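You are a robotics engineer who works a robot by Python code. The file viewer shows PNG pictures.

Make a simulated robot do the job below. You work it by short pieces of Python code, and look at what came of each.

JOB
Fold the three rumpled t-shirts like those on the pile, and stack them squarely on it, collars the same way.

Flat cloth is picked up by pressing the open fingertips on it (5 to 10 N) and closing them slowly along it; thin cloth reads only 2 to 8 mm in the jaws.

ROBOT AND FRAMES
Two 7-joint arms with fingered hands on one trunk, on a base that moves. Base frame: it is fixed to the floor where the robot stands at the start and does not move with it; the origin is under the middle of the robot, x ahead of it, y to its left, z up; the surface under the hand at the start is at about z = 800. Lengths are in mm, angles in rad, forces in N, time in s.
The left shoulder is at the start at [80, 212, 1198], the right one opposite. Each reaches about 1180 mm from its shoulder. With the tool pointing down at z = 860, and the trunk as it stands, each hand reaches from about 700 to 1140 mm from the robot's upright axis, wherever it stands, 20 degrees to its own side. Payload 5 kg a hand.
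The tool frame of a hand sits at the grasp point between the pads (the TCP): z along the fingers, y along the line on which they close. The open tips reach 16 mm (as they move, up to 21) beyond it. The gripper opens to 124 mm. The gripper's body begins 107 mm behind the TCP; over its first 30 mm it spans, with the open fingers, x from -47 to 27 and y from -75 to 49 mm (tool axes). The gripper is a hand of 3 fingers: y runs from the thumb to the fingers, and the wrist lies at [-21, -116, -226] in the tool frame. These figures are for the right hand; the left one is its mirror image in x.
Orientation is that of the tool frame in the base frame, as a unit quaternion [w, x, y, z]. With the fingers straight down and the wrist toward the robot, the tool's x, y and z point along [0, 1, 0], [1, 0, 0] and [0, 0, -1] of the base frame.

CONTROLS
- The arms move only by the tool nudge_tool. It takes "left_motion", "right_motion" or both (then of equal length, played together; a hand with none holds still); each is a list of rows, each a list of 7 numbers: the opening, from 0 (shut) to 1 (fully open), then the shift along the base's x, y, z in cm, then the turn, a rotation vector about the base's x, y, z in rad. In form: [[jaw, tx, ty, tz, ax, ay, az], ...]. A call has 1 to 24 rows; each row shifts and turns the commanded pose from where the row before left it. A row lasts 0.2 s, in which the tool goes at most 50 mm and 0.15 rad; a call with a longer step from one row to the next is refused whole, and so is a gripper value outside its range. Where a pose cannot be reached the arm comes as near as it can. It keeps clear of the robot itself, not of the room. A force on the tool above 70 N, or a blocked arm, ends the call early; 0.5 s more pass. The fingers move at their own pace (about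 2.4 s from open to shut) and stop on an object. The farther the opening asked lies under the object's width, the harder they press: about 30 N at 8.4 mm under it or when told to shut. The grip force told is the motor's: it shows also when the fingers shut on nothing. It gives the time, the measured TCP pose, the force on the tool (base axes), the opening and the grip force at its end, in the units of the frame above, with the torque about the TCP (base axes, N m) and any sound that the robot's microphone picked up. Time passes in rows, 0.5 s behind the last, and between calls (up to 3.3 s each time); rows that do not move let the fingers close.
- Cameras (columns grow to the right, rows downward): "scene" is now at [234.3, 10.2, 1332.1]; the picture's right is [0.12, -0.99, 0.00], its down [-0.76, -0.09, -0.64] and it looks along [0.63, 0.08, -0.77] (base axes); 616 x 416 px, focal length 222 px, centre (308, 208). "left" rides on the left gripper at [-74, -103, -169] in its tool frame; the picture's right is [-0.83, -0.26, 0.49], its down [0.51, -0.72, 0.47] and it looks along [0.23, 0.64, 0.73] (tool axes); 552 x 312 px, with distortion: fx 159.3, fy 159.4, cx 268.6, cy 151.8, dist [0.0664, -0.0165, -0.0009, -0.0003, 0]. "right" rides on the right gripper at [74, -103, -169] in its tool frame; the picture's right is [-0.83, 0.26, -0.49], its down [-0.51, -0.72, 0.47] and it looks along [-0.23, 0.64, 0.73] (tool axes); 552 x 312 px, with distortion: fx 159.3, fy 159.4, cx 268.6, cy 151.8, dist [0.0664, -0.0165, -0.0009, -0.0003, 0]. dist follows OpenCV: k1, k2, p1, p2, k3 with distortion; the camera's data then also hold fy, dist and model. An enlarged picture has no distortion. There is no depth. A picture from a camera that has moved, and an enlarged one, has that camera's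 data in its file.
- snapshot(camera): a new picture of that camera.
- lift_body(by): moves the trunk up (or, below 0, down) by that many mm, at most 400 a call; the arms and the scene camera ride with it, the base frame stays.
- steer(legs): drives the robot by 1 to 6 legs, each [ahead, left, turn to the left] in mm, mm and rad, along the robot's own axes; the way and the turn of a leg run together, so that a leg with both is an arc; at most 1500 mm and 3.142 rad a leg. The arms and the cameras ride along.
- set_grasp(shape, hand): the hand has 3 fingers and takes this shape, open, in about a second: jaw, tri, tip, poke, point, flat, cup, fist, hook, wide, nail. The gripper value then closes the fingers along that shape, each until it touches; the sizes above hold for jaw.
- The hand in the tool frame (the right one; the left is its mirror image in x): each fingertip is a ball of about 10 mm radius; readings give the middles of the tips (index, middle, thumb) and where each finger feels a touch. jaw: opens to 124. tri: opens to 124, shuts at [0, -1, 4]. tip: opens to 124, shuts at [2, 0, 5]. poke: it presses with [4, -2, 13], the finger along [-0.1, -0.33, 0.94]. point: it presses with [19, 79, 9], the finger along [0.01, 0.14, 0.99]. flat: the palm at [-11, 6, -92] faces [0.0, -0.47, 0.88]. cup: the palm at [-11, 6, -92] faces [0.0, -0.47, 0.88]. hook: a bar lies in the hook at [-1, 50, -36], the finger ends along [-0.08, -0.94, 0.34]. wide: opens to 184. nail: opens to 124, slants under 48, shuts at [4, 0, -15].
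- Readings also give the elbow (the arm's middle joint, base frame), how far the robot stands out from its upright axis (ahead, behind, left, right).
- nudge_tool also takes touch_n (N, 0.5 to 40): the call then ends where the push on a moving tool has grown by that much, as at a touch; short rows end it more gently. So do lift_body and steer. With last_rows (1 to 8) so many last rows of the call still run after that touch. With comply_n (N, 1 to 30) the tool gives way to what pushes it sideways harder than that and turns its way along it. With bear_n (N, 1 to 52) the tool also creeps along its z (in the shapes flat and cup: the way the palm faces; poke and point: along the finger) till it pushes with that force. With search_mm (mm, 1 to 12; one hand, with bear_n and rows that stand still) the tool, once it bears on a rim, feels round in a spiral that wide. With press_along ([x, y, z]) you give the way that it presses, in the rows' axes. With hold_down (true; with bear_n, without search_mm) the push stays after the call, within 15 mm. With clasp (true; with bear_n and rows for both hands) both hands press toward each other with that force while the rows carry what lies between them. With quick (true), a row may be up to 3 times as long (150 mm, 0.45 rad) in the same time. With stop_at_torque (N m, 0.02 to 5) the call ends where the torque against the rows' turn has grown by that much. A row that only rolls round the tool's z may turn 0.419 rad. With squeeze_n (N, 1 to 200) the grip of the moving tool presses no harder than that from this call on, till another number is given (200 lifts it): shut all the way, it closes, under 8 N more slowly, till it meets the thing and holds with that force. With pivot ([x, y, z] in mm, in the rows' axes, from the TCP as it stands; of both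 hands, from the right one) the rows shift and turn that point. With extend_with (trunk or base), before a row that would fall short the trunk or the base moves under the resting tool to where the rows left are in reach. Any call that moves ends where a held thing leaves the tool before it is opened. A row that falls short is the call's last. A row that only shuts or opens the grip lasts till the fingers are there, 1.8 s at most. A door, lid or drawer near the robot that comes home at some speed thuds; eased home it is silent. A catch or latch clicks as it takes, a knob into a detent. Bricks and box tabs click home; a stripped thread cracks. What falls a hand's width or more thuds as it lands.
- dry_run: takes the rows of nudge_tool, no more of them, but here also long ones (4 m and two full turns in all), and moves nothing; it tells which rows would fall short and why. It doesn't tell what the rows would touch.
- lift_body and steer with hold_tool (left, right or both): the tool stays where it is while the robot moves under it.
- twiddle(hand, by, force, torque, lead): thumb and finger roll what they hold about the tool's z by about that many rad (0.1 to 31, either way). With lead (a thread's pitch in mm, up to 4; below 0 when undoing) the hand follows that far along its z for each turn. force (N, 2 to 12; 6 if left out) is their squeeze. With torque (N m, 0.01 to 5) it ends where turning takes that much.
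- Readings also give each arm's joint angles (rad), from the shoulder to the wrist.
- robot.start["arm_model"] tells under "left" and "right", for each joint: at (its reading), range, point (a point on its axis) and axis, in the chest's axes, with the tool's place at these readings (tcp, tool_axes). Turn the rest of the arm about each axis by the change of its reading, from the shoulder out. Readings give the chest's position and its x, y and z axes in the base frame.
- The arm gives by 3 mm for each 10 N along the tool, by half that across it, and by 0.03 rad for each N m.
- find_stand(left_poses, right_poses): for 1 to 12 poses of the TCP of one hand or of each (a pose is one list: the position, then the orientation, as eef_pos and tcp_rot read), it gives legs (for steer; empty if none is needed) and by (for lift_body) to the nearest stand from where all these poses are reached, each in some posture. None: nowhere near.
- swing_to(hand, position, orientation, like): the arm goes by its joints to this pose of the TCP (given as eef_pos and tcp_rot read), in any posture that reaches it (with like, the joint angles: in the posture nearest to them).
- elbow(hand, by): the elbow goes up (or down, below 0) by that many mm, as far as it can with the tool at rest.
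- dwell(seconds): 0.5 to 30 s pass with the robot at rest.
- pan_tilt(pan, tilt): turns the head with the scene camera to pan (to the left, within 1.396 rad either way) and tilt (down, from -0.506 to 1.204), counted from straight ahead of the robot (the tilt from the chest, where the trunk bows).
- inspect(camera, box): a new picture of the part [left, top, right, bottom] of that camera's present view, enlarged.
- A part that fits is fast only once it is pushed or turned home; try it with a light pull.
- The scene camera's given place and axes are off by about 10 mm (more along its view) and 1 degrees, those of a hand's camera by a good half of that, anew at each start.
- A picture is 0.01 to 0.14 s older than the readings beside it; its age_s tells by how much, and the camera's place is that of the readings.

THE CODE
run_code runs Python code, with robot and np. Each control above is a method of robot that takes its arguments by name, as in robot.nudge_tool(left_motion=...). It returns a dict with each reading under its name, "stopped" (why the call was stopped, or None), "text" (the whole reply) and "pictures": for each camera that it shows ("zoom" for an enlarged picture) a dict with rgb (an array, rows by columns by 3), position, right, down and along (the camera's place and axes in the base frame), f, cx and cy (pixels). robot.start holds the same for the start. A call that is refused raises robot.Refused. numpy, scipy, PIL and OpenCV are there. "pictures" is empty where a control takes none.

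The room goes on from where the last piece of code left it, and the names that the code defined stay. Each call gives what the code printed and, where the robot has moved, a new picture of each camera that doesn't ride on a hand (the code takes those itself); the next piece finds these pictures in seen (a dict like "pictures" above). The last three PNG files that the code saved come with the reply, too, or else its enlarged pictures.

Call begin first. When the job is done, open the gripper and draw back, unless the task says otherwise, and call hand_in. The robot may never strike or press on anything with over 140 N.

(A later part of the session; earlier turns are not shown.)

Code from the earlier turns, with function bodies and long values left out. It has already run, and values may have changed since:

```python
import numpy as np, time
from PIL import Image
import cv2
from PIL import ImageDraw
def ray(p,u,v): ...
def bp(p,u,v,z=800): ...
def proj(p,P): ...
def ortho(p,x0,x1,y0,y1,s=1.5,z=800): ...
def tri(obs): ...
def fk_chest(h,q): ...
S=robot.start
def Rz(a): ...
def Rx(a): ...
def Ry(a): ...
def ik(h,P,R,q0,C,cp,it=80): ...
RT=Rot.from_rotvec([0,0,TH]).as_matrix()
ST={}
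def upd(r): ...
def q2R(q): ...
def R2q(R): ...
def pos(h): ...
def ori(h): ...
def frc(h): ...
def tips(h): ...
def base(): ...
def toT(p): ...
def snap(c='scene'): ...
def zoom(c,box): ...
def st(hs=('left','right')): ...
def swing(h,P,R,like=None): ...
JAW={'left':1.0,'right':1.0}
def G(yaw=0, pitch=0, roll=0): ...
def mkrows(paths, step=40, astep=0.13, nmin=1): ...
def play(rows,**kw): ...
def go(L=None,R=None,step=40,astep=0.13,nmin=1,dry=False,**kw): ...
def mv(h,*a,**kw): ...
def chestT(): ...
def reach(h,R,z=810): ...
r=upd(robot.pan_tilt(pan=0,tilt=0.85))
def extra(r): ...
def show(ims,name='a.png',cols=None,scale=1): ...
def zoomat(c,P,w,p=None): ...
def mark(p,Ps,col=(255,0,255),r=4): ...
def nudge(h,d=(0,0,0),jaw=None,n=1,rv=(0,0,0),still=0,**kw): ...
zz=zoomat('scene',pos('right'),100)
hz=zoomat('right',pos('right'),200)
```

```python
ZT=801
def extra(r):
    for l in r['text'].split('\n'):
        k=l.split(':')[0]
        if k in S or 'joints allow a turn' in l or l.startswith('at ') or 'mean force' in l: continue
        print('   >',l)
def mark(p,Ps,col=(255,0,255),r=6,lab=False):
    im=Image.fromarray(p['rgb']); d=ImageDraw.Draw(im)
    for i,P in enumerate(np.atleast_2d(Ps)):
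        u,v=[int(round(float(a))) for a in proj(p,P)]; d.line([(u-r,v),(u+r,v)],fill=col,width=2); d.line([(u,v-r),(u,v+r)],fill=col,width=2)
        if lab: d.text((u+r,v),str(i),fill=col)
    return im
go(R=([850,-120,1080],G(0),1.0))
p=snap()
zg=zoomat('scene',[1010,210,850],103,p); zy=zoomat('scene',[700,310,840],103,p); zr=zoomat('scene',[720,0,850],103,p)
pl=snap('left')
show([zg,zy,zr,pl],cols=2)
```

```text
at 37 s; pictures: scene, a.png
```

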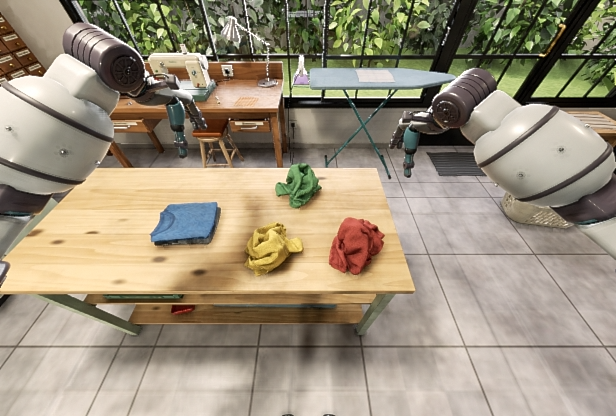

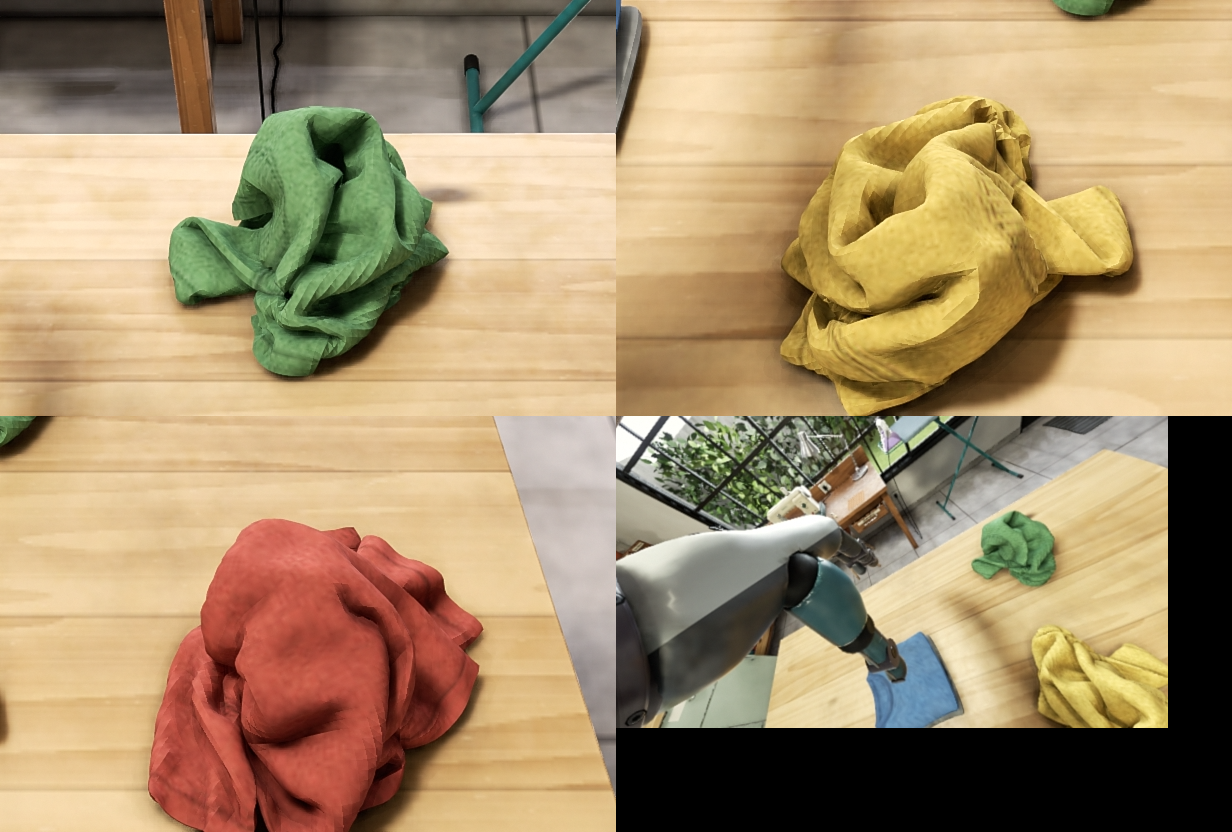

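```python
t0=time.time()
print(bp(zg,320,220,860),bp(zy,330,230,850))
go(R=([1015,200,1000],G(0),0.75),L=([800,620,1150],G(0),0.7)); st()
go(R=([1015,200,850],G(0),0.75),step=15,touch_n=8); st(['right']); print(time.time()-t0)
z1=zoomat('scene',pos('right'),140)
nudge('right',jaw=0,still=3); st(['right']); print(ST['right_fingertips'])
go(R=([1000,200,1000],G(0),0)); st(['right']); print(time.time()-t0)
show([z1,zoomat('scene',pos('right')-[0,0,50],140)])
```

```text
[986.5 201.9 860. ] [678.1 293.1 850. ]
L [ 797.7  621.  1149.2] yaw 0 z [0.0, -0.0, -1.0] F [-0.7 -0.2  0.3] w 85.3 g 0.1 elb [ 306.  798. 1196.] q [0.86, 1.09, -0.35, 1.88, 1.01, -1.43, 0.44]
R [1015.8  199.  1000. ] yaw -0 z [-0.0, -0.0, -1.0] F [0.3 0.8 0. ] w 95.6 g 0.0 elb [ 571. -110. 1156.] q [1.29, 0.2, -1.0, 1.2, 0.49, -1.32, 0.8]
R [1013.5  198.5  849.8] yaw 0 z [-0.0, -0.0, -1.0] F [1.3 0.5 0.1] w 72.4 g 0.6 elb [ 543.  -87. 1101.] q [1.17, 0.16, -1.04, 1.03, 0.4, -1.09, 0.82]
145.9104244709015
R [1014.   198.2  850.2] yaw 0 z [-0.0, 0.0, -1.0] F [0.5 0.  0.1] w 19.1 g 29.5 elb [ 546.  -88. 1100.] q [1.17, 0.16, -1.04, 1.03, 0.4, -1.09, 0.81]
[[9.3, 17.1, 4.0], [-14.6, 16.4, 3.5], [2.5, -8.7, 0.1]]
R [998.9 199.5 999.1] yaw 0 z [0.01, 0.0, -1.0] F [-0.2 -1.   0.4] w 9.9 g 30.2 elb [ 566. -122. 1149.] q [1.27, 0.23, -1.0, 1.27, 0.48, -1.34, 0.82]
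365.73034405708313
at 50 s; pictures: scene, a.png
```

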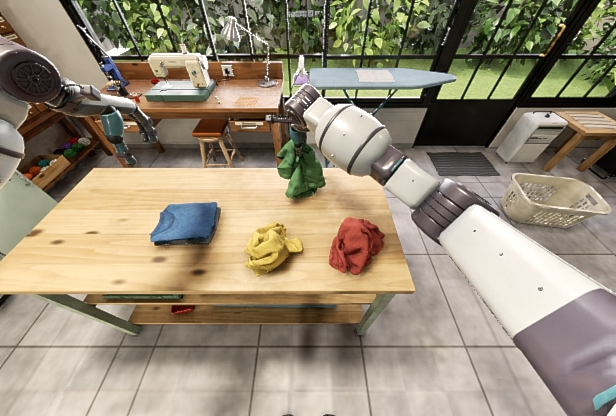

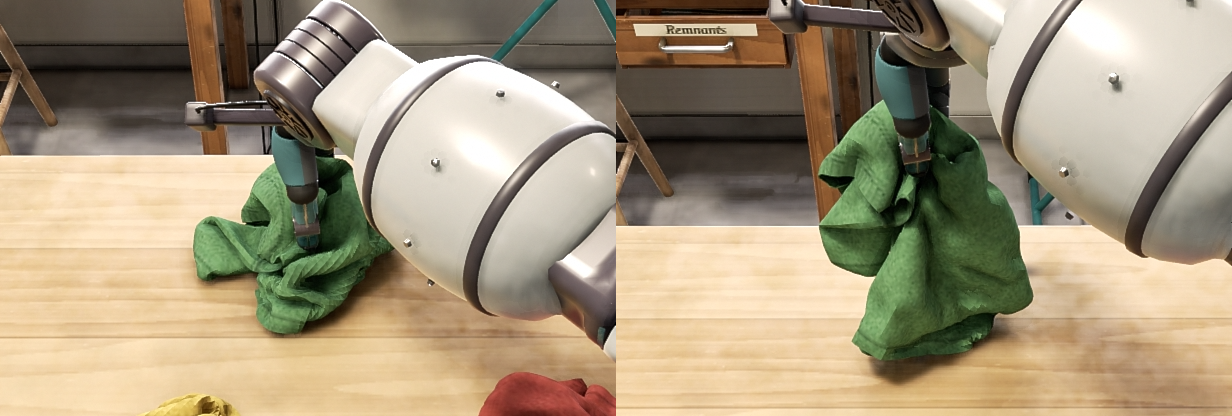

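```python
LOG=[]
import calendar
DEAD=calendar.timegm((2026,12,21,15,56,0))
def left_h(): return (DEAD-time.time())/3600
def play(rows,**kw):
    n=len(next(iter(rows.values()))); k=int(np.ceil(n/24)); m=int(np.ceil(n/k)); r=None
    for i in range(0,n,m):
        t0=time.time(); s0=ST['time_s']
        r=upd(robot.nudge_tool(**{h+'_motion':rows[h][i:i+m] for h in rows},**kw))
        print('   [%d rows, sim %.1f, wall %.0f, left %.2f h]'%(len(rows[next(iter(rows))][i:i+m]),ST['time_s']-s0,time.time()-t0,left_h()))
        for h in rows: JAW[h]=rows[h][min(n,i+m)-1][0]
        extra(r)
        if r['stopped']: break
    return r
go(R=[([950,20,1220],G(0),0),(None,None,0)],L=[([690,310,960],G(0),0.6),([690,310,835],G(0),0.6)],step=48); st()
nudge('left',jaw=0); st(['left'])
go(L=([720,350,1230],G(0),0),step=48); st()
```

```text
[11 rows, sim 4.3, wall 139, left 12.72 h]
L [688.6 309.9 836.2] yaw -0 z [-0.0, 0.0, -1.0] F [-0.2  0.4  1.9] w 75.1 g 0.1 elb [ 295.  669. 1010.] q [0.55, 0.7, -0.8, 2.09, 0.23, -1.36, 0.94]
R [ 951.4   21.4 1221.1] yaw -0 z [0.0, 0.0, -1.0] F [-0.6 -0.1  0. ] w 9.9 g 30.0 elb [ 549. -257. 1225.] q [1.41, 0.52, -0.8, 1.58, 0.74, -1.64, 0.69]
   [1 rows, sim 1.6, wall 38, left 12.71 h]
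L [689.6 308.7 835.4] yaw -0 z [-0.0, 0.0, -1.0] F [-0.4 -1.   0.3] w 42.2 g 0.1 elb [ 294.  669. 1008.] q [0.55, 0.7, -0.8, 2.08, 0.23, -1.36, 0.94]
   [9 rows, sim 2.4, wall 52, left 12.70 h]
L [ 720.1  350.5 1230.3] yaw -0 z [0.0, 0.0, -1.0] F [-0.1 -0.   0.8] w 0.1 g 29.8 elb [ 454.  728. 1241.] q [1.34, 0.86, -0.8, 2.23, 0.97, -1.8, 1.02]
R [ 950.5   21.5 1221.3] yaw -0 z [0.0, 0.0, -1.0] F [-0.1  0.2  0.1] w 9.9 g 30.2 elb [ 552. -258. 1227.] q [1.41, 0.52, -0.8, 1.58, 0.74, -1.64, 0.69]
at 58 s; pictures: scene
```

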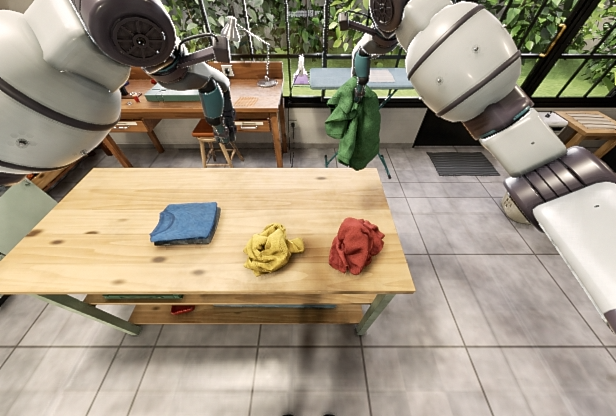

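```python
go(L=[([690,310,960],G(0),0.55),([690,310,830],G(0),0.55)],step=48); st(['left'])
nudge('left',jaw=0,still=4); st(['left'])
if ST['left_grip_force']>15 and ST['left_width']>1:
    go(L=([720,350,1230],G(0),0),step=48); st()
```

```text
[9 rows, sim 4.3, wall 115, left 12.66 h]
L [688.5 310.  831.4] yaw 0 z [-0.0, 0.0, -1.0] F [ 0.2 -0.7  1.2] w 68.5 g 0.1 elb [ 348.  708. 1077.] q [0.8, 0.83, -1.12, 2.08, 0.28, -1.3, 1.18]
   [5 rows, sim 1.6, wall 72, left 12.64 h]
L [689.7 309.9 830.9] yaw 0 z [0.0, 0.0, -1.0] F [ 0.2 -0.1  2.3] w 32.6 g 0.0 elb [ 348.  708. 1077.] q [0.79, 0.83, -1.12, 2.08, 0.28, -1.3, 1.18]
at 64 s; pictures: scene
```

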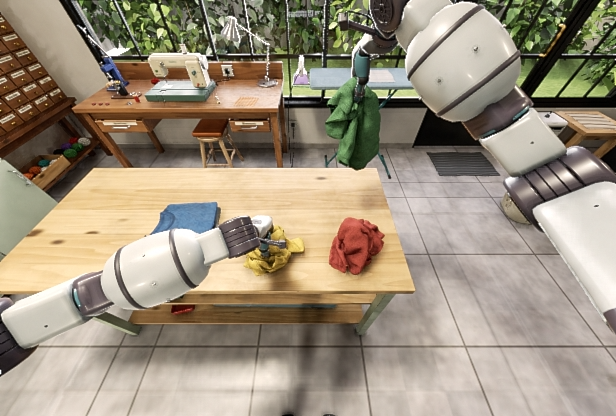

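```python
nudge('left',jaw=0); st(['left']); print(ST['left_fingertips'],[k for k in ST if k not in S])
if ST['left_grip_force']>15 and ST['left_width']>1:
    go(L=([720,350,1230],G(0),0),step=48); st()
```

```text
[1 rows, sim 2.7, wall 58, left 12.62 h]
L [690.  309.7 832. ] yaw 0 z [-0.0, -0.0, -1.0] F [-0.2 -1.3  5.1] w 0.0 g 29.4 elb [ 348.  708. 1077.] q [0.8, 0.83, -1.12, 2.08, 0.29, -1.3, 1.18]
[[-7.3, 5.4, 5.9], [16.2, 3.1, 5.4], [-0.3, -25.0, 3.5]] ["left joints allow a turn about the tool's z of", "right joints allow a turn about the tool's z of", 'stopped in row 14 (right hand)', 'left_mean force', 'right_mean force']
at 67 s; pictures: scene
```

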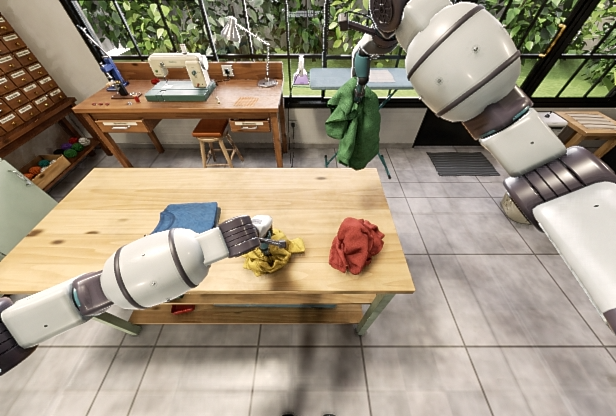

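```python
def gap(h):
    t=np.array(ST[h+'_fingertips']); return round(float(min(t[0,1],t[1,1])-t[2,1]-20),1)
def st(hs=('left','right')):
    for h in hs:
        R=ori(h); yaw=np.degrees(np.arctan2(R[1,1],R[0,1]))
        print(h[0].upper(),pos(h),'yaw %.0f'%yaw,'z',np.round(R[:,2],2).tolist(),'F',frc(h),'w',ST[h+'_width'],'gap',gap(h),'g',ST[h+'_grip_force'],'elbz',ST[h+'_elbow'][2],'q',np.round(ST[h+'_joint angles'],1).tolist())
    if ST.get('stopped'): print('STOPPED',ST['stopped'])
def mask(p,col):
    hsv=cv2.cvtColor(p['rgb'],cv2.COLOR_RGB2HSV).astype(int); H,Sa,V=hsv[...,0],hsv[...,1],hsv[...,2]
    if col=='red': return ((H<7)|(H>172))&(Sa>110)&(V>40)
    if col=='green': return (H>45)&(H<78)&(Sa>70)&(V>25)
    if col=='yellow': return (H>19)&(H<32)&(Sa>150)&(V>50)
go(L=([720,350,1230],G(0),0),step=48); st()
p=snap(); zz=zoomat('scene',pos('left')-[0,0,120],200,p); show([zz])
```

```text
[9 rows, sim 2.3, wall 54, left 12.60 h]
L [ 718.2  350.1 1227.7] yaw -0 z [0.0, -0.0, -1.0] F [-0.4  0.3 -0.6] w 0.0 gap 6.4 g 30.1 elbz 1240.9 q [1.3, 0.9, -0.8, 2.2, 1.0, -1.8, 1.0]
R [ 951.4   21.9 1221.9] yaw -0 z [0.0, 0.0, -1.0] F [-0.5 -0.3 -0.4] w 9.9 gap 1.2 g 30.1 elbz 1228.1 q [1.4, 0.5, -0.8, 1.6, 0.7, -1.6, 0.7]
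at 69 s; pictures: scene, a.png
```

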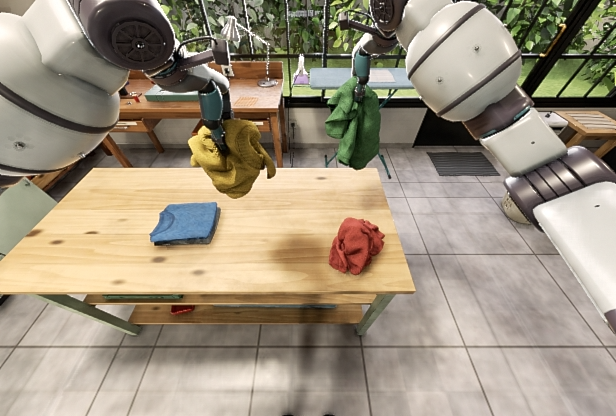

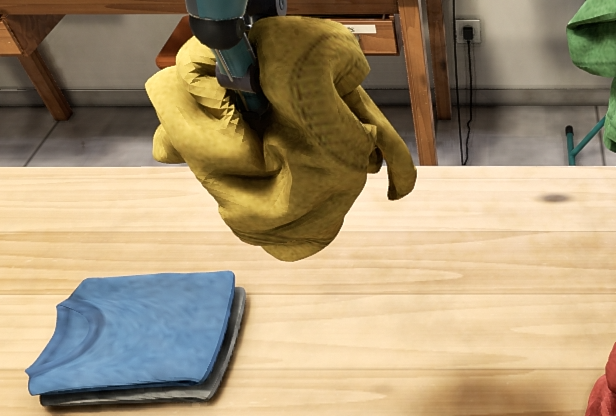

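```python
p0=toT(robot.start['pictures']['scene'])
cab=[bp(p0,0,283,0),bp(p0,60,238,0),bp(p0,100,208,0)]
print(cab)
def steer(legs,**kw):
    t0=time.time(); s0=ST['time_s']
    r=upd(robot.steer(legs=[[float(a) for a in l] for l in legs],**kw)); extra(r)
    print('   [steer sim %.1f wall %.0f]'%(ST['time_s']-s0,time.time()-t0),base()); return r
if min(c[1] for c in cab)>1650:
    steer([[0,720,0]])
    go(L=[([720,1120,1200],G(0),0),([700,1120,900],G(0),0)],R=[([1010,930,1200],G(0),0),([1010,930,920],G(0),0)],step=48); st()
```

```text
[array([   9.6, 2000.8,    0. ]), array([ 357.6, 1990.8,    0. ]), array([ 654.5, 1982.2,    0. ])]
   [steer sim 7.9 wall 160] [120.4 882.4   0. ]
   [12 rows, sim 3.0, wall 83, left 12.53 h]
L [ 698.4 1118.6  899.7] yaw 0 z [-0.0, 0.0, -1.0] F [-0.3  0.7 -0.6] w 0.0 gap 6.4 g 30.0 elbz 1142.0 q [0.8, 1.0, -1.0, 2.2, 0.5, -1.2, 1.1]
R [1009.9  927.9  917.2] yaw -0 z [0.0, 0.0, -1.0] F [ 0.5 -0.4 -1.2] w 9.9 gap 1.2 g 30.1 elbz 1125.2 q [1.2, 0.2, -1.0, 1.1, 0.4, -1.2, 0.8]
at 80 s; pictures: scene
```

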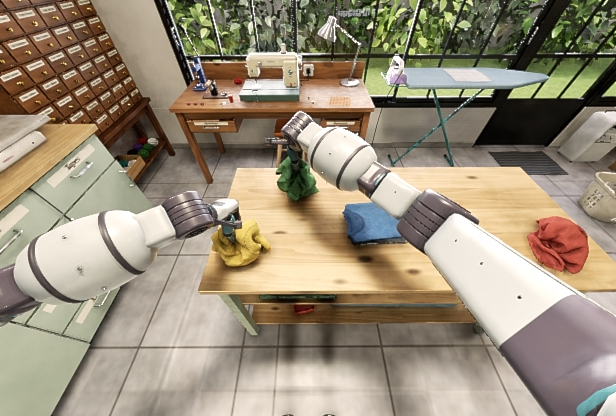

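```python
go(L=[([700,1050,860],G(0),0),(None,None,.6),(None,None,.6),(None,None,.6),(None,None,.6),([720,1100,1150],G(0),.6)],
   R=[([1000,950,875],G(0),0),(None,None,.6),(None,None,.6),(None,None,.6),(None,None,.6),([900,780,1150],G(0),.6)],step=48); st()
p=snap(); zp1=zoomat('scene',[780,620,840],103,p); show([p,zp1])
steer([[0,-720,0]])
p=snap(); zp2=zoomat('scene',[780,620,840],103,p); zr=zoomat('scene',[720,0,850],103,p); show([zp2,zr],'b.png')
```

```text
[14 rows, sim 5.2, wall 79, left 12.50 h]
L [ 719.3 1099.3 1149.3] yaw -0 z [-0.0, -0.0, -1.0] F [ 0.2 -0.3  0.5] w 75.1 gap 75.2 g 0.0 elbz 1206.5 q [1.2, 1.0, -0.8, 2.3, 0.9, -1.6, 1.0]
R [ 899.5  780.3 1150.9] yaw 0 z [-0.0, -0.0, -1.0] F [ 0.   0.2 -0.3] w 74.8 gap 75.3 g 0.1 elbz 1181.4 q [1.3, 0.5, -0.9, 1.7, 0.7, -1.6, 0.8]
   [steer sim 6.6 wall 5] [115.8 172.2  -0.2]
at 92 s; pictures: scene, a.png, b.png
```

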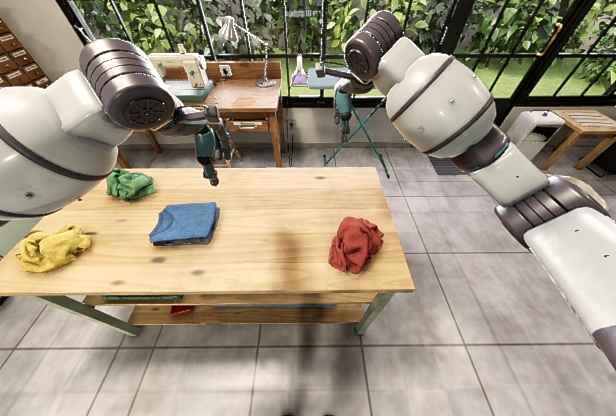

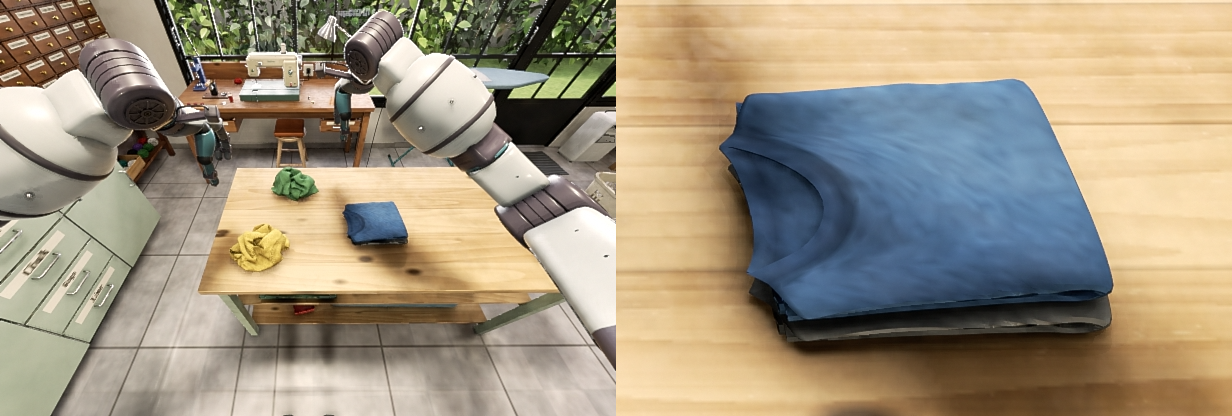

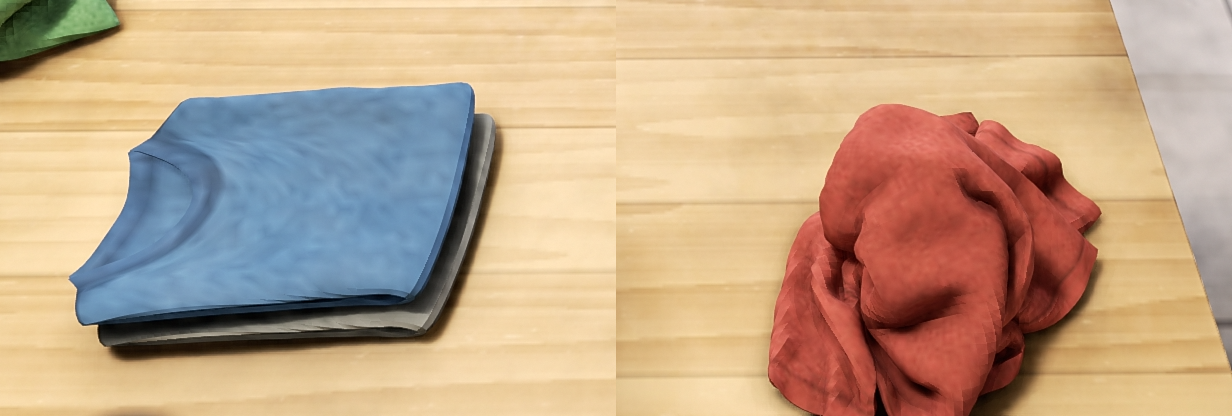

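```python
PILE=[]
for a,b in [((129,95),(184,99)),((406,81),(470,84)),((496,287),(411,295)),((177,318),(82,323)),((104,147),(130,152)),((132,273),(69,277))]:
    X,e=tri([(zp1,*a),(zp2,*b)]); PILE.append(X); print(X,e)
go(R=([720,-230,1050],G(20),0.4),L=([780,300,1080],G(-20),0.4),step=48)
a=zoomat('right',[720,0,830],230); b=zoomat('left',[720,0,830],200)
show([a,b],scale=1.3)
```

```text
[865.3 727.7 853. ] [0.8, 0.8]
[876.9 538.2 853.9] [0.8, 0.8]
[707.6 527.8 853.8] [2.1, 2.1]
[691.9 719.  847.7] [0.9, 0.9]
[823.6 748.3 847.9] [1.1, 1.1]
[724.3 741.8 847.9] [0.6, 0.6]
   [8 rows, sim 2.7, wall 3, left 12.50 h]
at 95 s; pictures: scene, a.png
```

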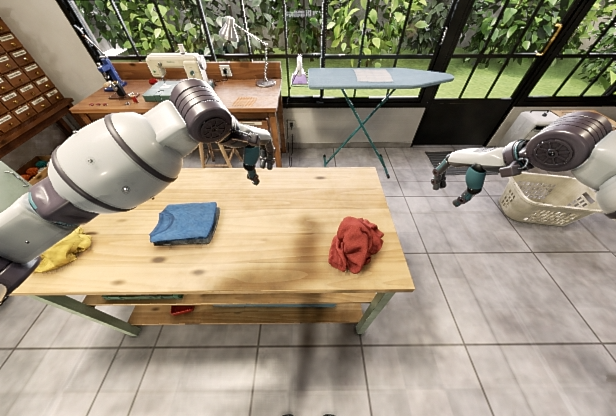

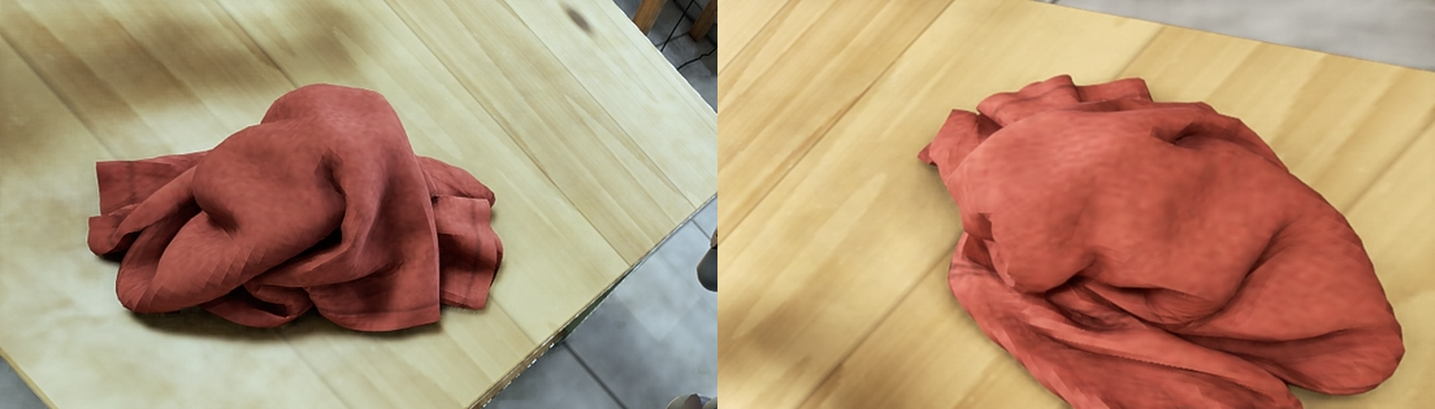

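```python
for A,B in [((481,250),(440/1.3,321/1.3)),((484,212),(484/1.3,308/1.3)),((153,373),(97/1.3,163/1.3))]:
    print(tri([(zr,*A),(a,*B)]))
def ortho(p,x0,x1,y0,y1,s=1.5,z=803,g=50):
    xs=np.arange(x1,x0,-s); ys=np.arange(y1,y0,-s)
    X,Y=np.meshgrid(xs,ys,indexing='ij'); P=np.stack([X,Y,np.full_like(X,z,dtype=float)],-1)
    ps=p if isinstance(p,list) else [p]
    out=np.zeros(X.shape+(3,),np.uint8)
    for q in ps:
        uv=proj(q,P).astype(np.float32); H,W=q['rgb'].shape[:2]
        ok=(uv[...,0]>=1)&(uv[...,0]<W-1)&(uv[...,1]>=1)&(uv[...,1]<H-1)
        im=cv2.remap(q['rgb'],uv[...,0]-.5,uv[...,1]-.5,cv2.INTER_CUBIC); out[ok]=im[ok]
    im=Image.fromarray(out); d=ImageDraw.Draw(im,'RGBA')
    if g:
      for x in range(int(np.ceil(x0/g))*g,int(x1),g):
        d.line([(0,(x1-x)/s),(im.width,(x1-x)/s)],fill=(0,0,0,55 if x%100==0 else 22))
        if x%100==0: d.text((2,(x1-x)/s-5),str(x),fill=(0,0,160),font_size=14)
      for y in range(int(np.ceil(y0/g))*g,int(y1),g):
        d.line([((y1-y)/s,0),((y1-y)/s,im.height)],fill=(0,0,0,55 if y%100==0 else 22))
        if y%100==0: d.text(((y1-y)/s-10,2),str(y),fill=(0,0,160),font_size=14)
    return im
def top(x0=500,x1=1200,y0=-200,y1=560,s=0.8,z=803,name='a.png',w=125):
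    global TOP
    p=snap(); uv=proj(p,np.array([[x,y,z] for x in(x0,x1) for y in(y0,y1)])); u0,v0=np.maximum(uv.min(0),0); u1,v1=np.minimum(uv.max(0),[616,416])
    hh=w*416/616; nu=max(1,int(np.ceil((u1-u0)/(w-4)))); nv=max(1,int(np.ceil((v1-v0)/(hh-4))))
    ps=[p]
    for u in (np.linspace(u0,u1-w,nu) if nu>1 else [np.clip((u0+u1-w)/2,0,616-w)]):
        for v in (np.linspace(v0,v1-hh,nv) if nv>1 else [np.clip((v0+v1-hh)/2,0,416-hh)]):
            ps.append(zoom('scene',[u,v,u+w,v+hh]))
    TOP=ps; im=ortho(ps,x0,x1,y0,y1,s,z); im.save(name); print('top: X=%d-%.2f*row, Y=%d-%.2f*col'%(x1,s,y1,s)); return im
t0=time.time(); top(550,950,-200,200,0.5,815); print(time.time()-t0)
```

```text
(array([ 712.6, -109.6,  818.3]), [3.1, 3.1])
(array([ 744. , -120.2,  813.6]), [3.0, 3.0])
(array([631.2,  98.6, 817.1]), [3.1, 3.1])
top: X=950-0.50*row, Y=200-0.50*col
5.336350440979004
at 95 s; pictures: a.png
```

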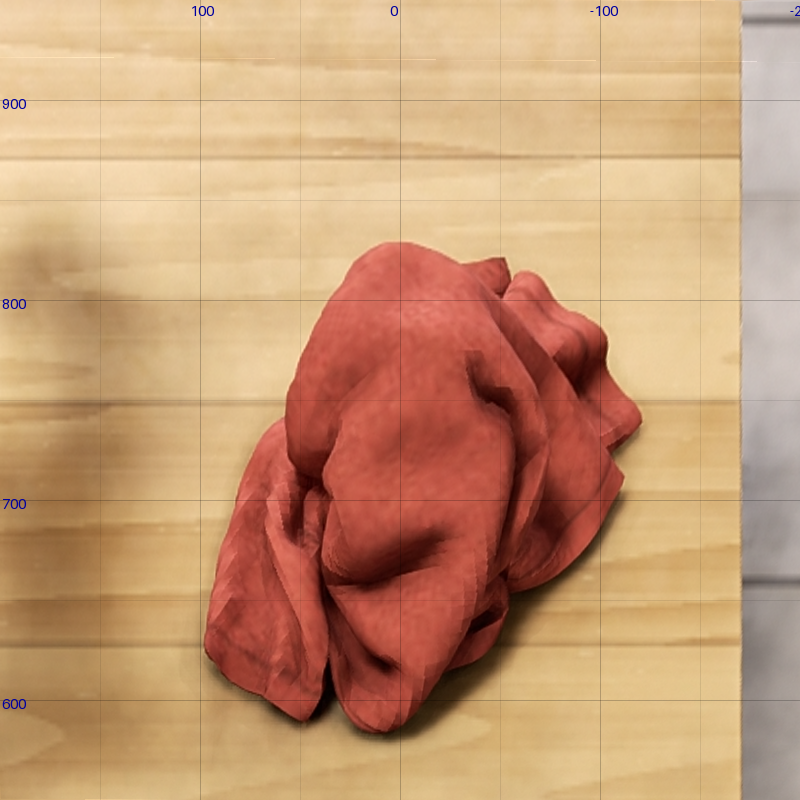

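```python
def pinch(hs,nb=3,nc=6,f=7):
    hs=[hs] if isinstance(hs,str) else hs
    rows={h:[[JAW[h],0,0,0,0,0,0]]*nb+[[0.0,0,0,0,0,0,0]]*nc for h in hs}
    r=play(rows,bear_n=f); st(hs)
    for h in hs: print('  tips',h,ST[h+'_fingertips'])
    return r
go(R=[([700,-90,950],G(-25),0.3),([700,-90,880],G(-25),0.3)],L=[([780,420,1150],G(-20),0.3),(None,None,.3)],step=48)
go(R=([700,-90,822],G(-25),0.3),step=30); st(['right'])
pinch('right')
z1=zoomat('right',pos('right'),200)
go(R=[([700,-80,900],G(-25),0),([760,60,1380],G(30),0)],step=48); st(['right'])
p=snap(); show([z1,zoomat('scene',pos('right')-[0,0,280],330,p)])
```

```text
[9 rows, sim 2.9, wall 9, left 12.47 h]
   [2 rows, sim 0.9, wall 5, left 12.47 h]
R [700.4 -88.8 822. ] yaw -25 z [-0.0, 0.0, -1.0] F [ 0.2 -1.2 -0.4] w 35.3 gap 37.7 g 0.0 elbz 1059.5 q [0.6, 0.9, -0.8, 2.0, 0.2, -1.4, 1.3]
   [9 rows, sim 2.3, wall 40, left 12.46 h]
   > right_touch: [-, [-9.9, 2.7, 17.1], -]
R [699.8 -89.6 816.8] yaw -25 z [0.0, 0.01, -1.0] F [ 1.2 -0.9  6.2] w 0.0 gap 2.5 g 15.9 elbz 1053.4 q [0.6, 0.9, -0.8, 2.0, 0.2, -1.4, 1.3]
  tips right [[8.8, 7.6, 5.9], [-15.8, 6.2, 5.4], [0.1, -16.3, 3.6]]
   [13 rows, sim 3.2, wall 127, left 12.42 h]
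R [ 761.3   58.6 1379.4] yaw 30 z [0.0, -0.0, -1.0] F [0.4 0.6 0.3] w 0.0 gap -7.2 g 29.5 elbz 1305.8 q [1.6, 0.7, -0.7, 1.9, 1.3, -1.8, 0.5]
at 104 s; pictures: scene, a.png
```

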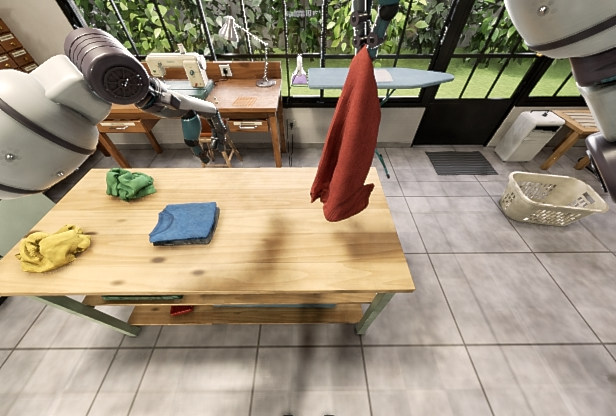

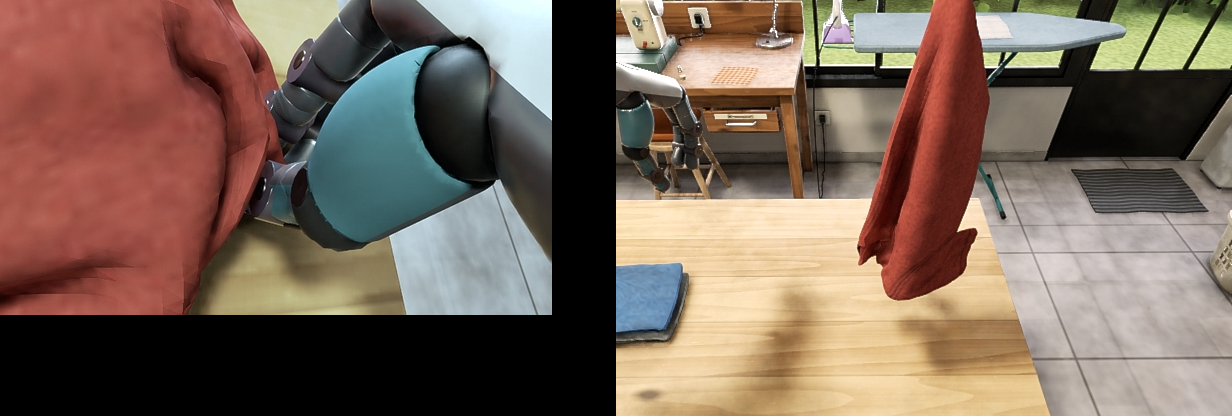

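```python
t0=time.time()
p=snap(); print(time.time()-t0)
s1=zoomat('scene',pos('right')-[0,0,110],190,p); s2=zoomat('scene',pos('right')-[0,0,380],150,p)
l0=snap('left'); l1=zoomat('left',pos('right')-[0,0,300],260,l0); r0=snap('right')
print(time.time()-t0)
show([s1,l0,s2,l1,r0],cols=2)
```

```text
40.168497800827026
48.2826623916626
at 107 s; pictures: a.png
```

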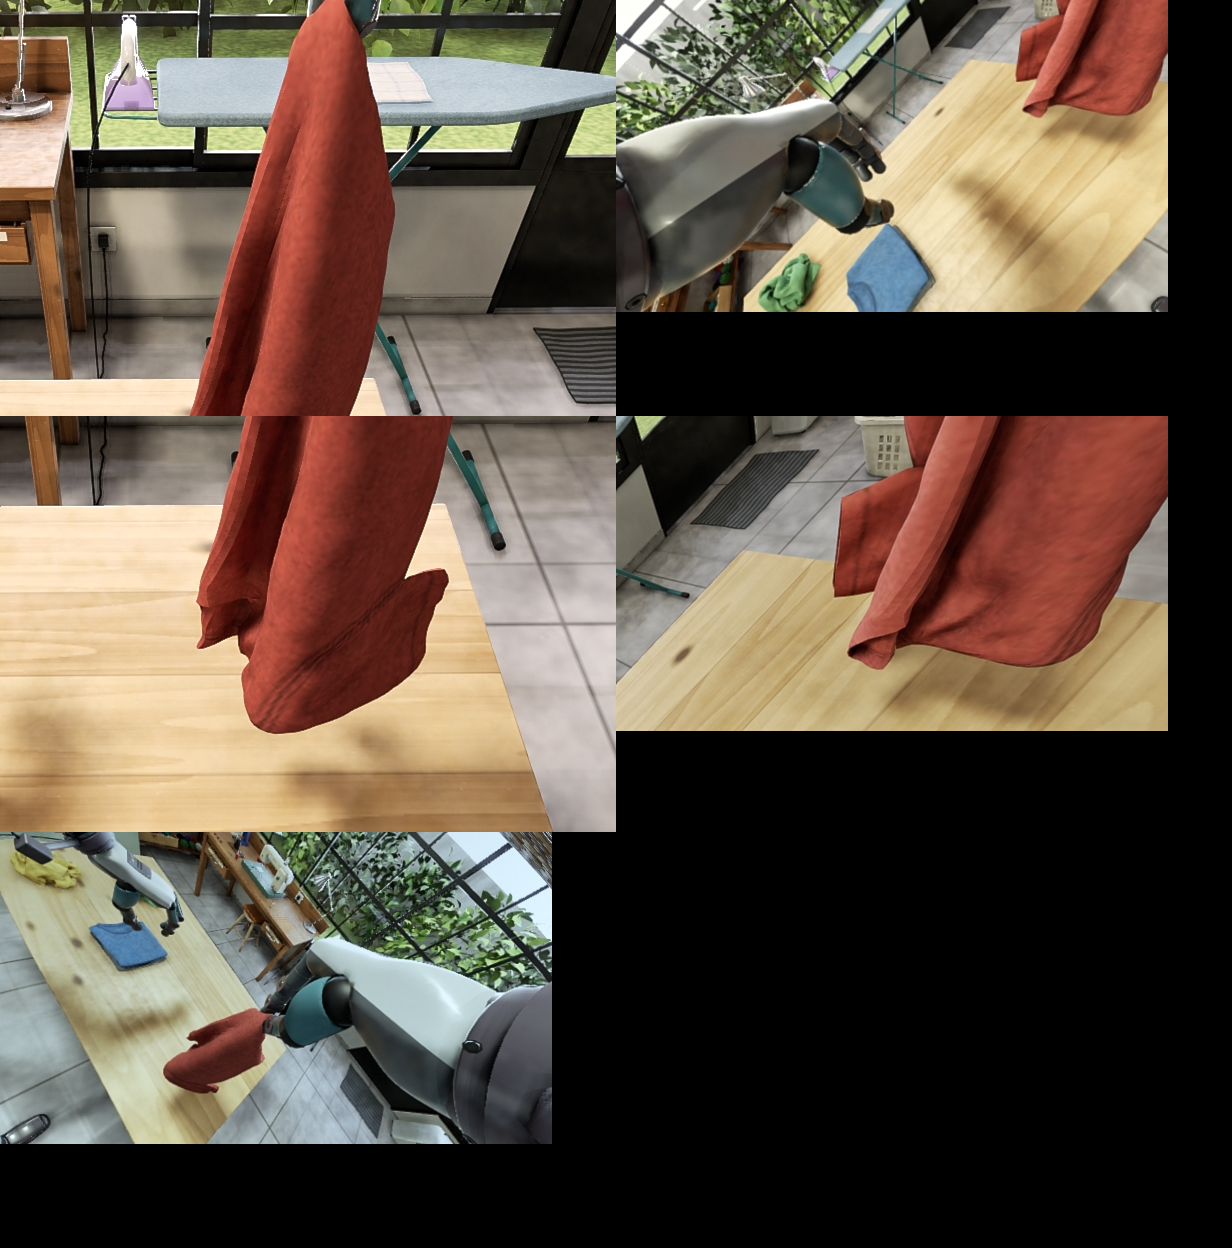

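```python
print(tri([(s2,270,317),(l1,454,246)]),tri([(s2,200,232),(l1,240,240)]))
go(R=[([850,-30,1270],G(30),0),([850,60,1130],G(30),0),([850,220,960],G(30),0),([850,400,850],G(30),0),(None,None,.4),(None,None,.4),(None,None,.4),([850,400,1000],G(30),.4)],
   L=[([700,650,1200],G(-20),.3)]+[(None,None,.3)]*7,step=48)
go(R=([700,-250,1150],G(30),.4),step=48)
top()
```

```text
(array([659.5,  96.6, 990.7]), [2.4, 2.4]) (array([768.2, 138.1, 974.1]), [6.6, 6.6])
   [14 rows, sim 8.2, wall 37, left 12.38 h]
   [13 rows, sim 4.0, wall 45, left 12.37 h]
   [15 rows, sim 4.0, wall 39, left 12.36 h]
top: X=1200-0.80*row, Y=560-0.80*col
at 120 s; pictures: scene, a.png
```

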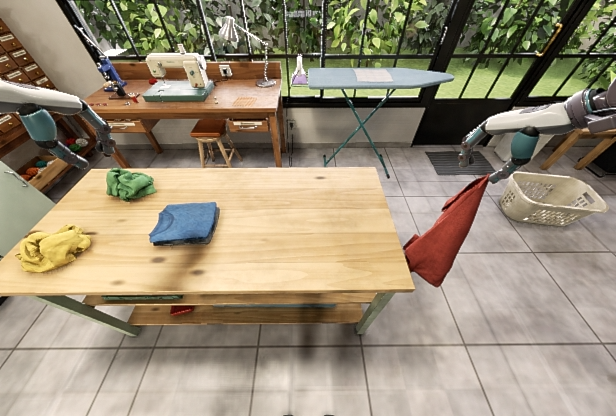

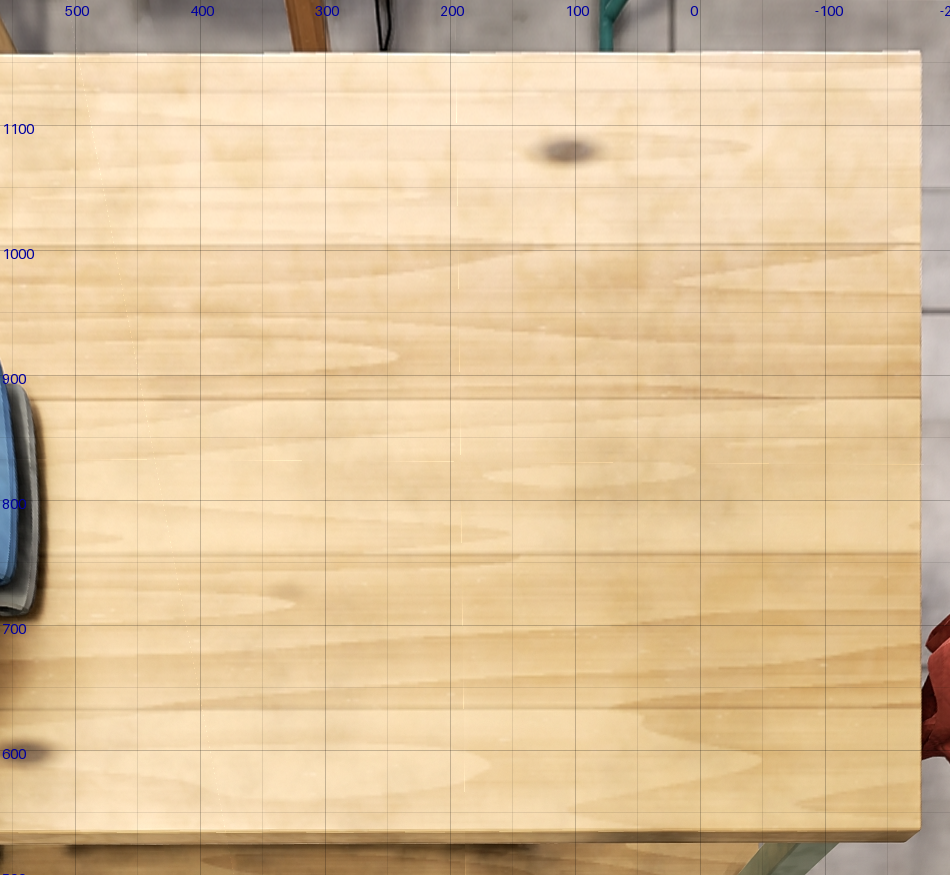

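```python
h1=zoomat('right',pos('right'),200); s1=zoomat('scene',pos('right'),103)
nudge('right',jaw=0,still=4); st(['right'])
go(R=[([700,-250,1290],G(30),0),([800,0,1300],G(30),0)],step=30); st(['right'])
h2=zoomat('right',pos('right'),200); s2=zoomat('scene',pos('right'),103)
show([h1,s1,h2,s2],cols=2)
```

```text
[5 rows, sim 6.3, wall 21, left 12.34 h]
R [ 699.3 -248.9 1151.8] yaw 30 z [-0.0, -0.0, -1.0] F [ 0.6 -0.7  0.1] w 0.3 gap -13.5 g 30.2 elbz 1306.1 q [0.9, 1.4, -0.5, 2.0, 1.5, -1.1, 0.0]
   [14 rows, sim 4.0, wall 30, left 12.33 h]
R [ 799.7    0.3 1299.5] yaw 30 z [-0.0, 0.0, -1.0] F [ 0.7  0.1 -0.5] w 0.3 gap -14.4 g 30.0 elbz 1263.2 q [1.4, 0.8, -0.7, 1.9, 1.2, -1.6, 0.4]
at 130 s; pictures: scene, a.png
```

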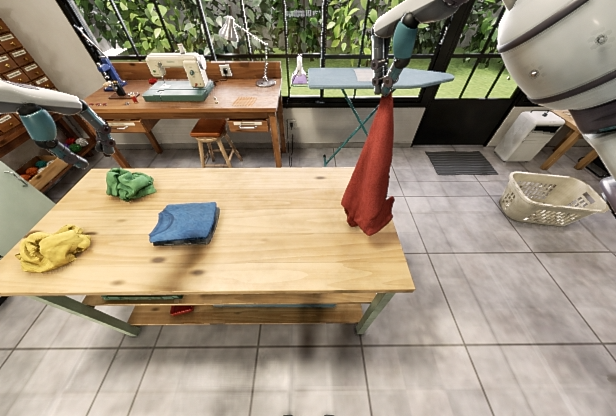

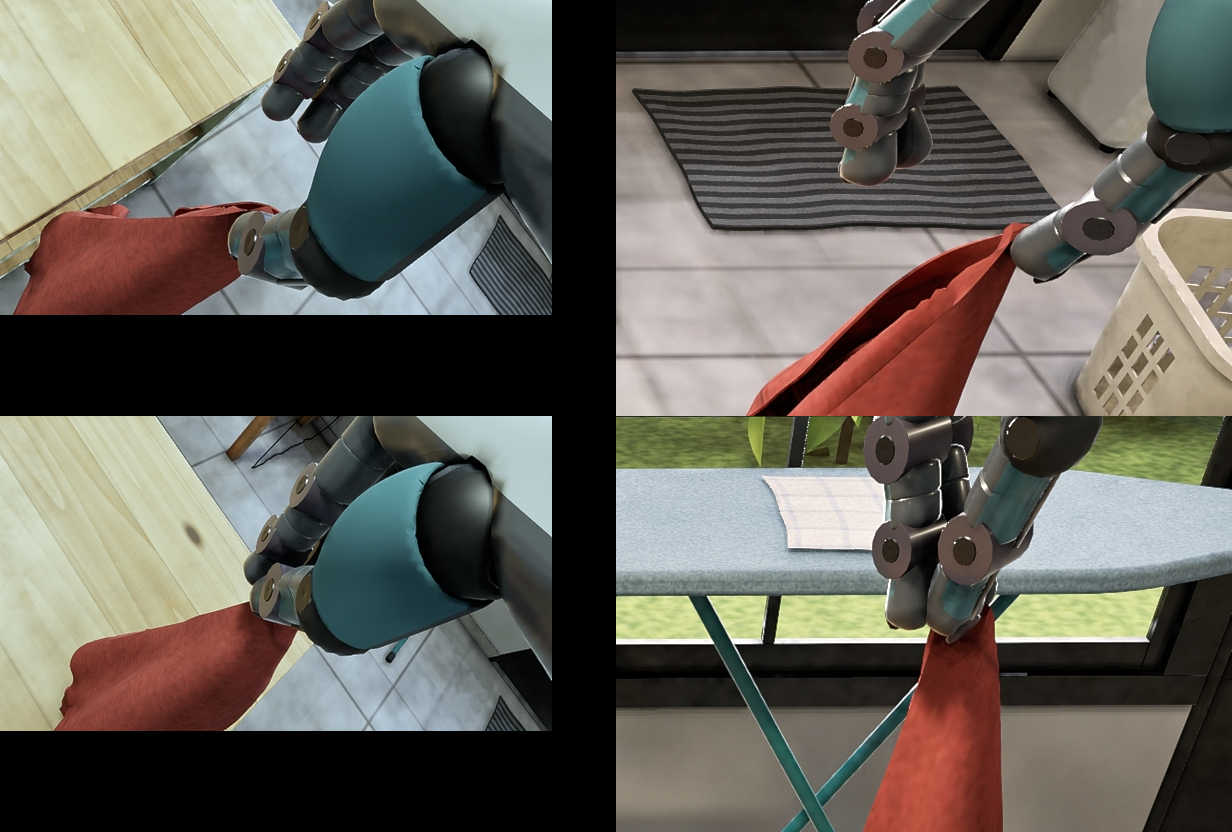

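```python
go(R=[([830,-10,1250],G(30),0),([850,70,1130],G(30),0),([850,220,960],G(30),0),([850,400,850],G(30),0)]+[(None,None,1.0)]*8+[([850,400,920],G(30),1.0)],step=48)
h2=zoomat('right',pos('right'),260); s2=zoomat('scene',pos('right'),160)
show([h2,s2],'b.png')
```

```text
[13 rows, sim 6.5, wall 84, left 12.30 h]
   [13 rows, sim 4.3, wall 22, left 12.30 h]
at 141 s; pictures: scene, b.png
```

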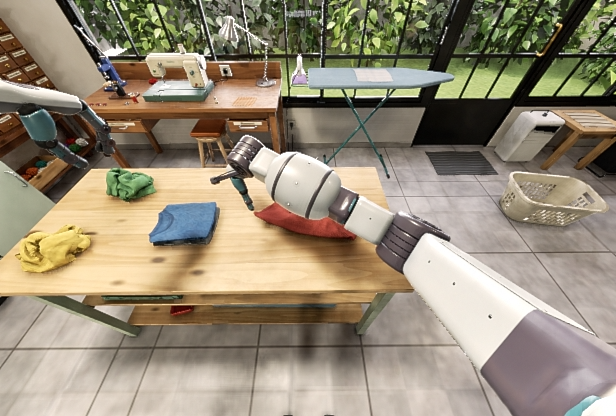

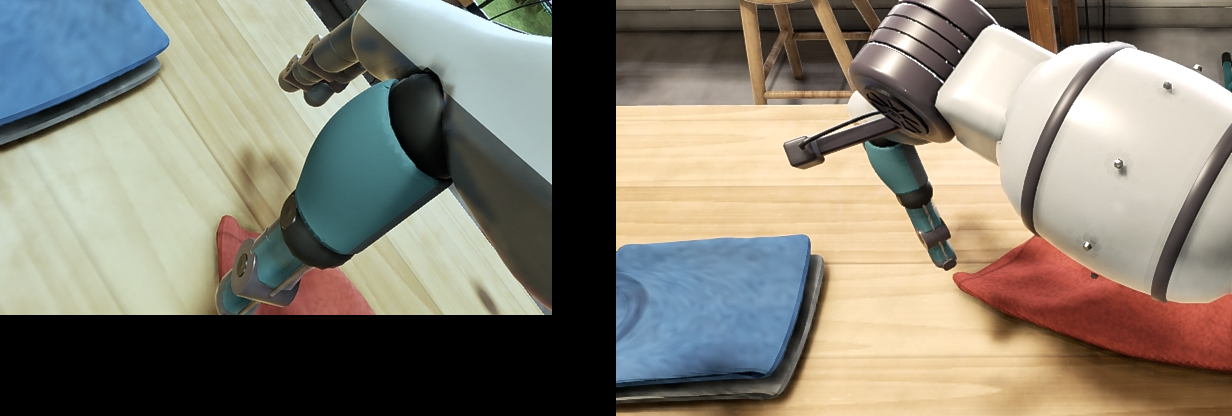

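```python
go(R=([850,380,1050],G(30),1.0),step=48)
h2=snap('right'); m=mask(h2,'red'); s2=zoomat('scene',pos('right'),160); 
u,v=proj(s2,tips('right')[2]); m2=mask(s2,'red')[int(v)-25:int(v)+25,int(u)-25:int(u)+25].sum(); print(m2)
if m2<20:
    go(R=([650,-250,1200],G(30),.4),step=48); top()
else: show([h2,s2])
```

```text
[3 rows, sim 1.2, wall 1, left 12.29 h]
0
   [15 rows, sim 4.3, wall 4, left 12.29 h]
top: X=1200-0.80*row, Y=560-0.80*col
at 147 s; pictures: scene, a.png
```

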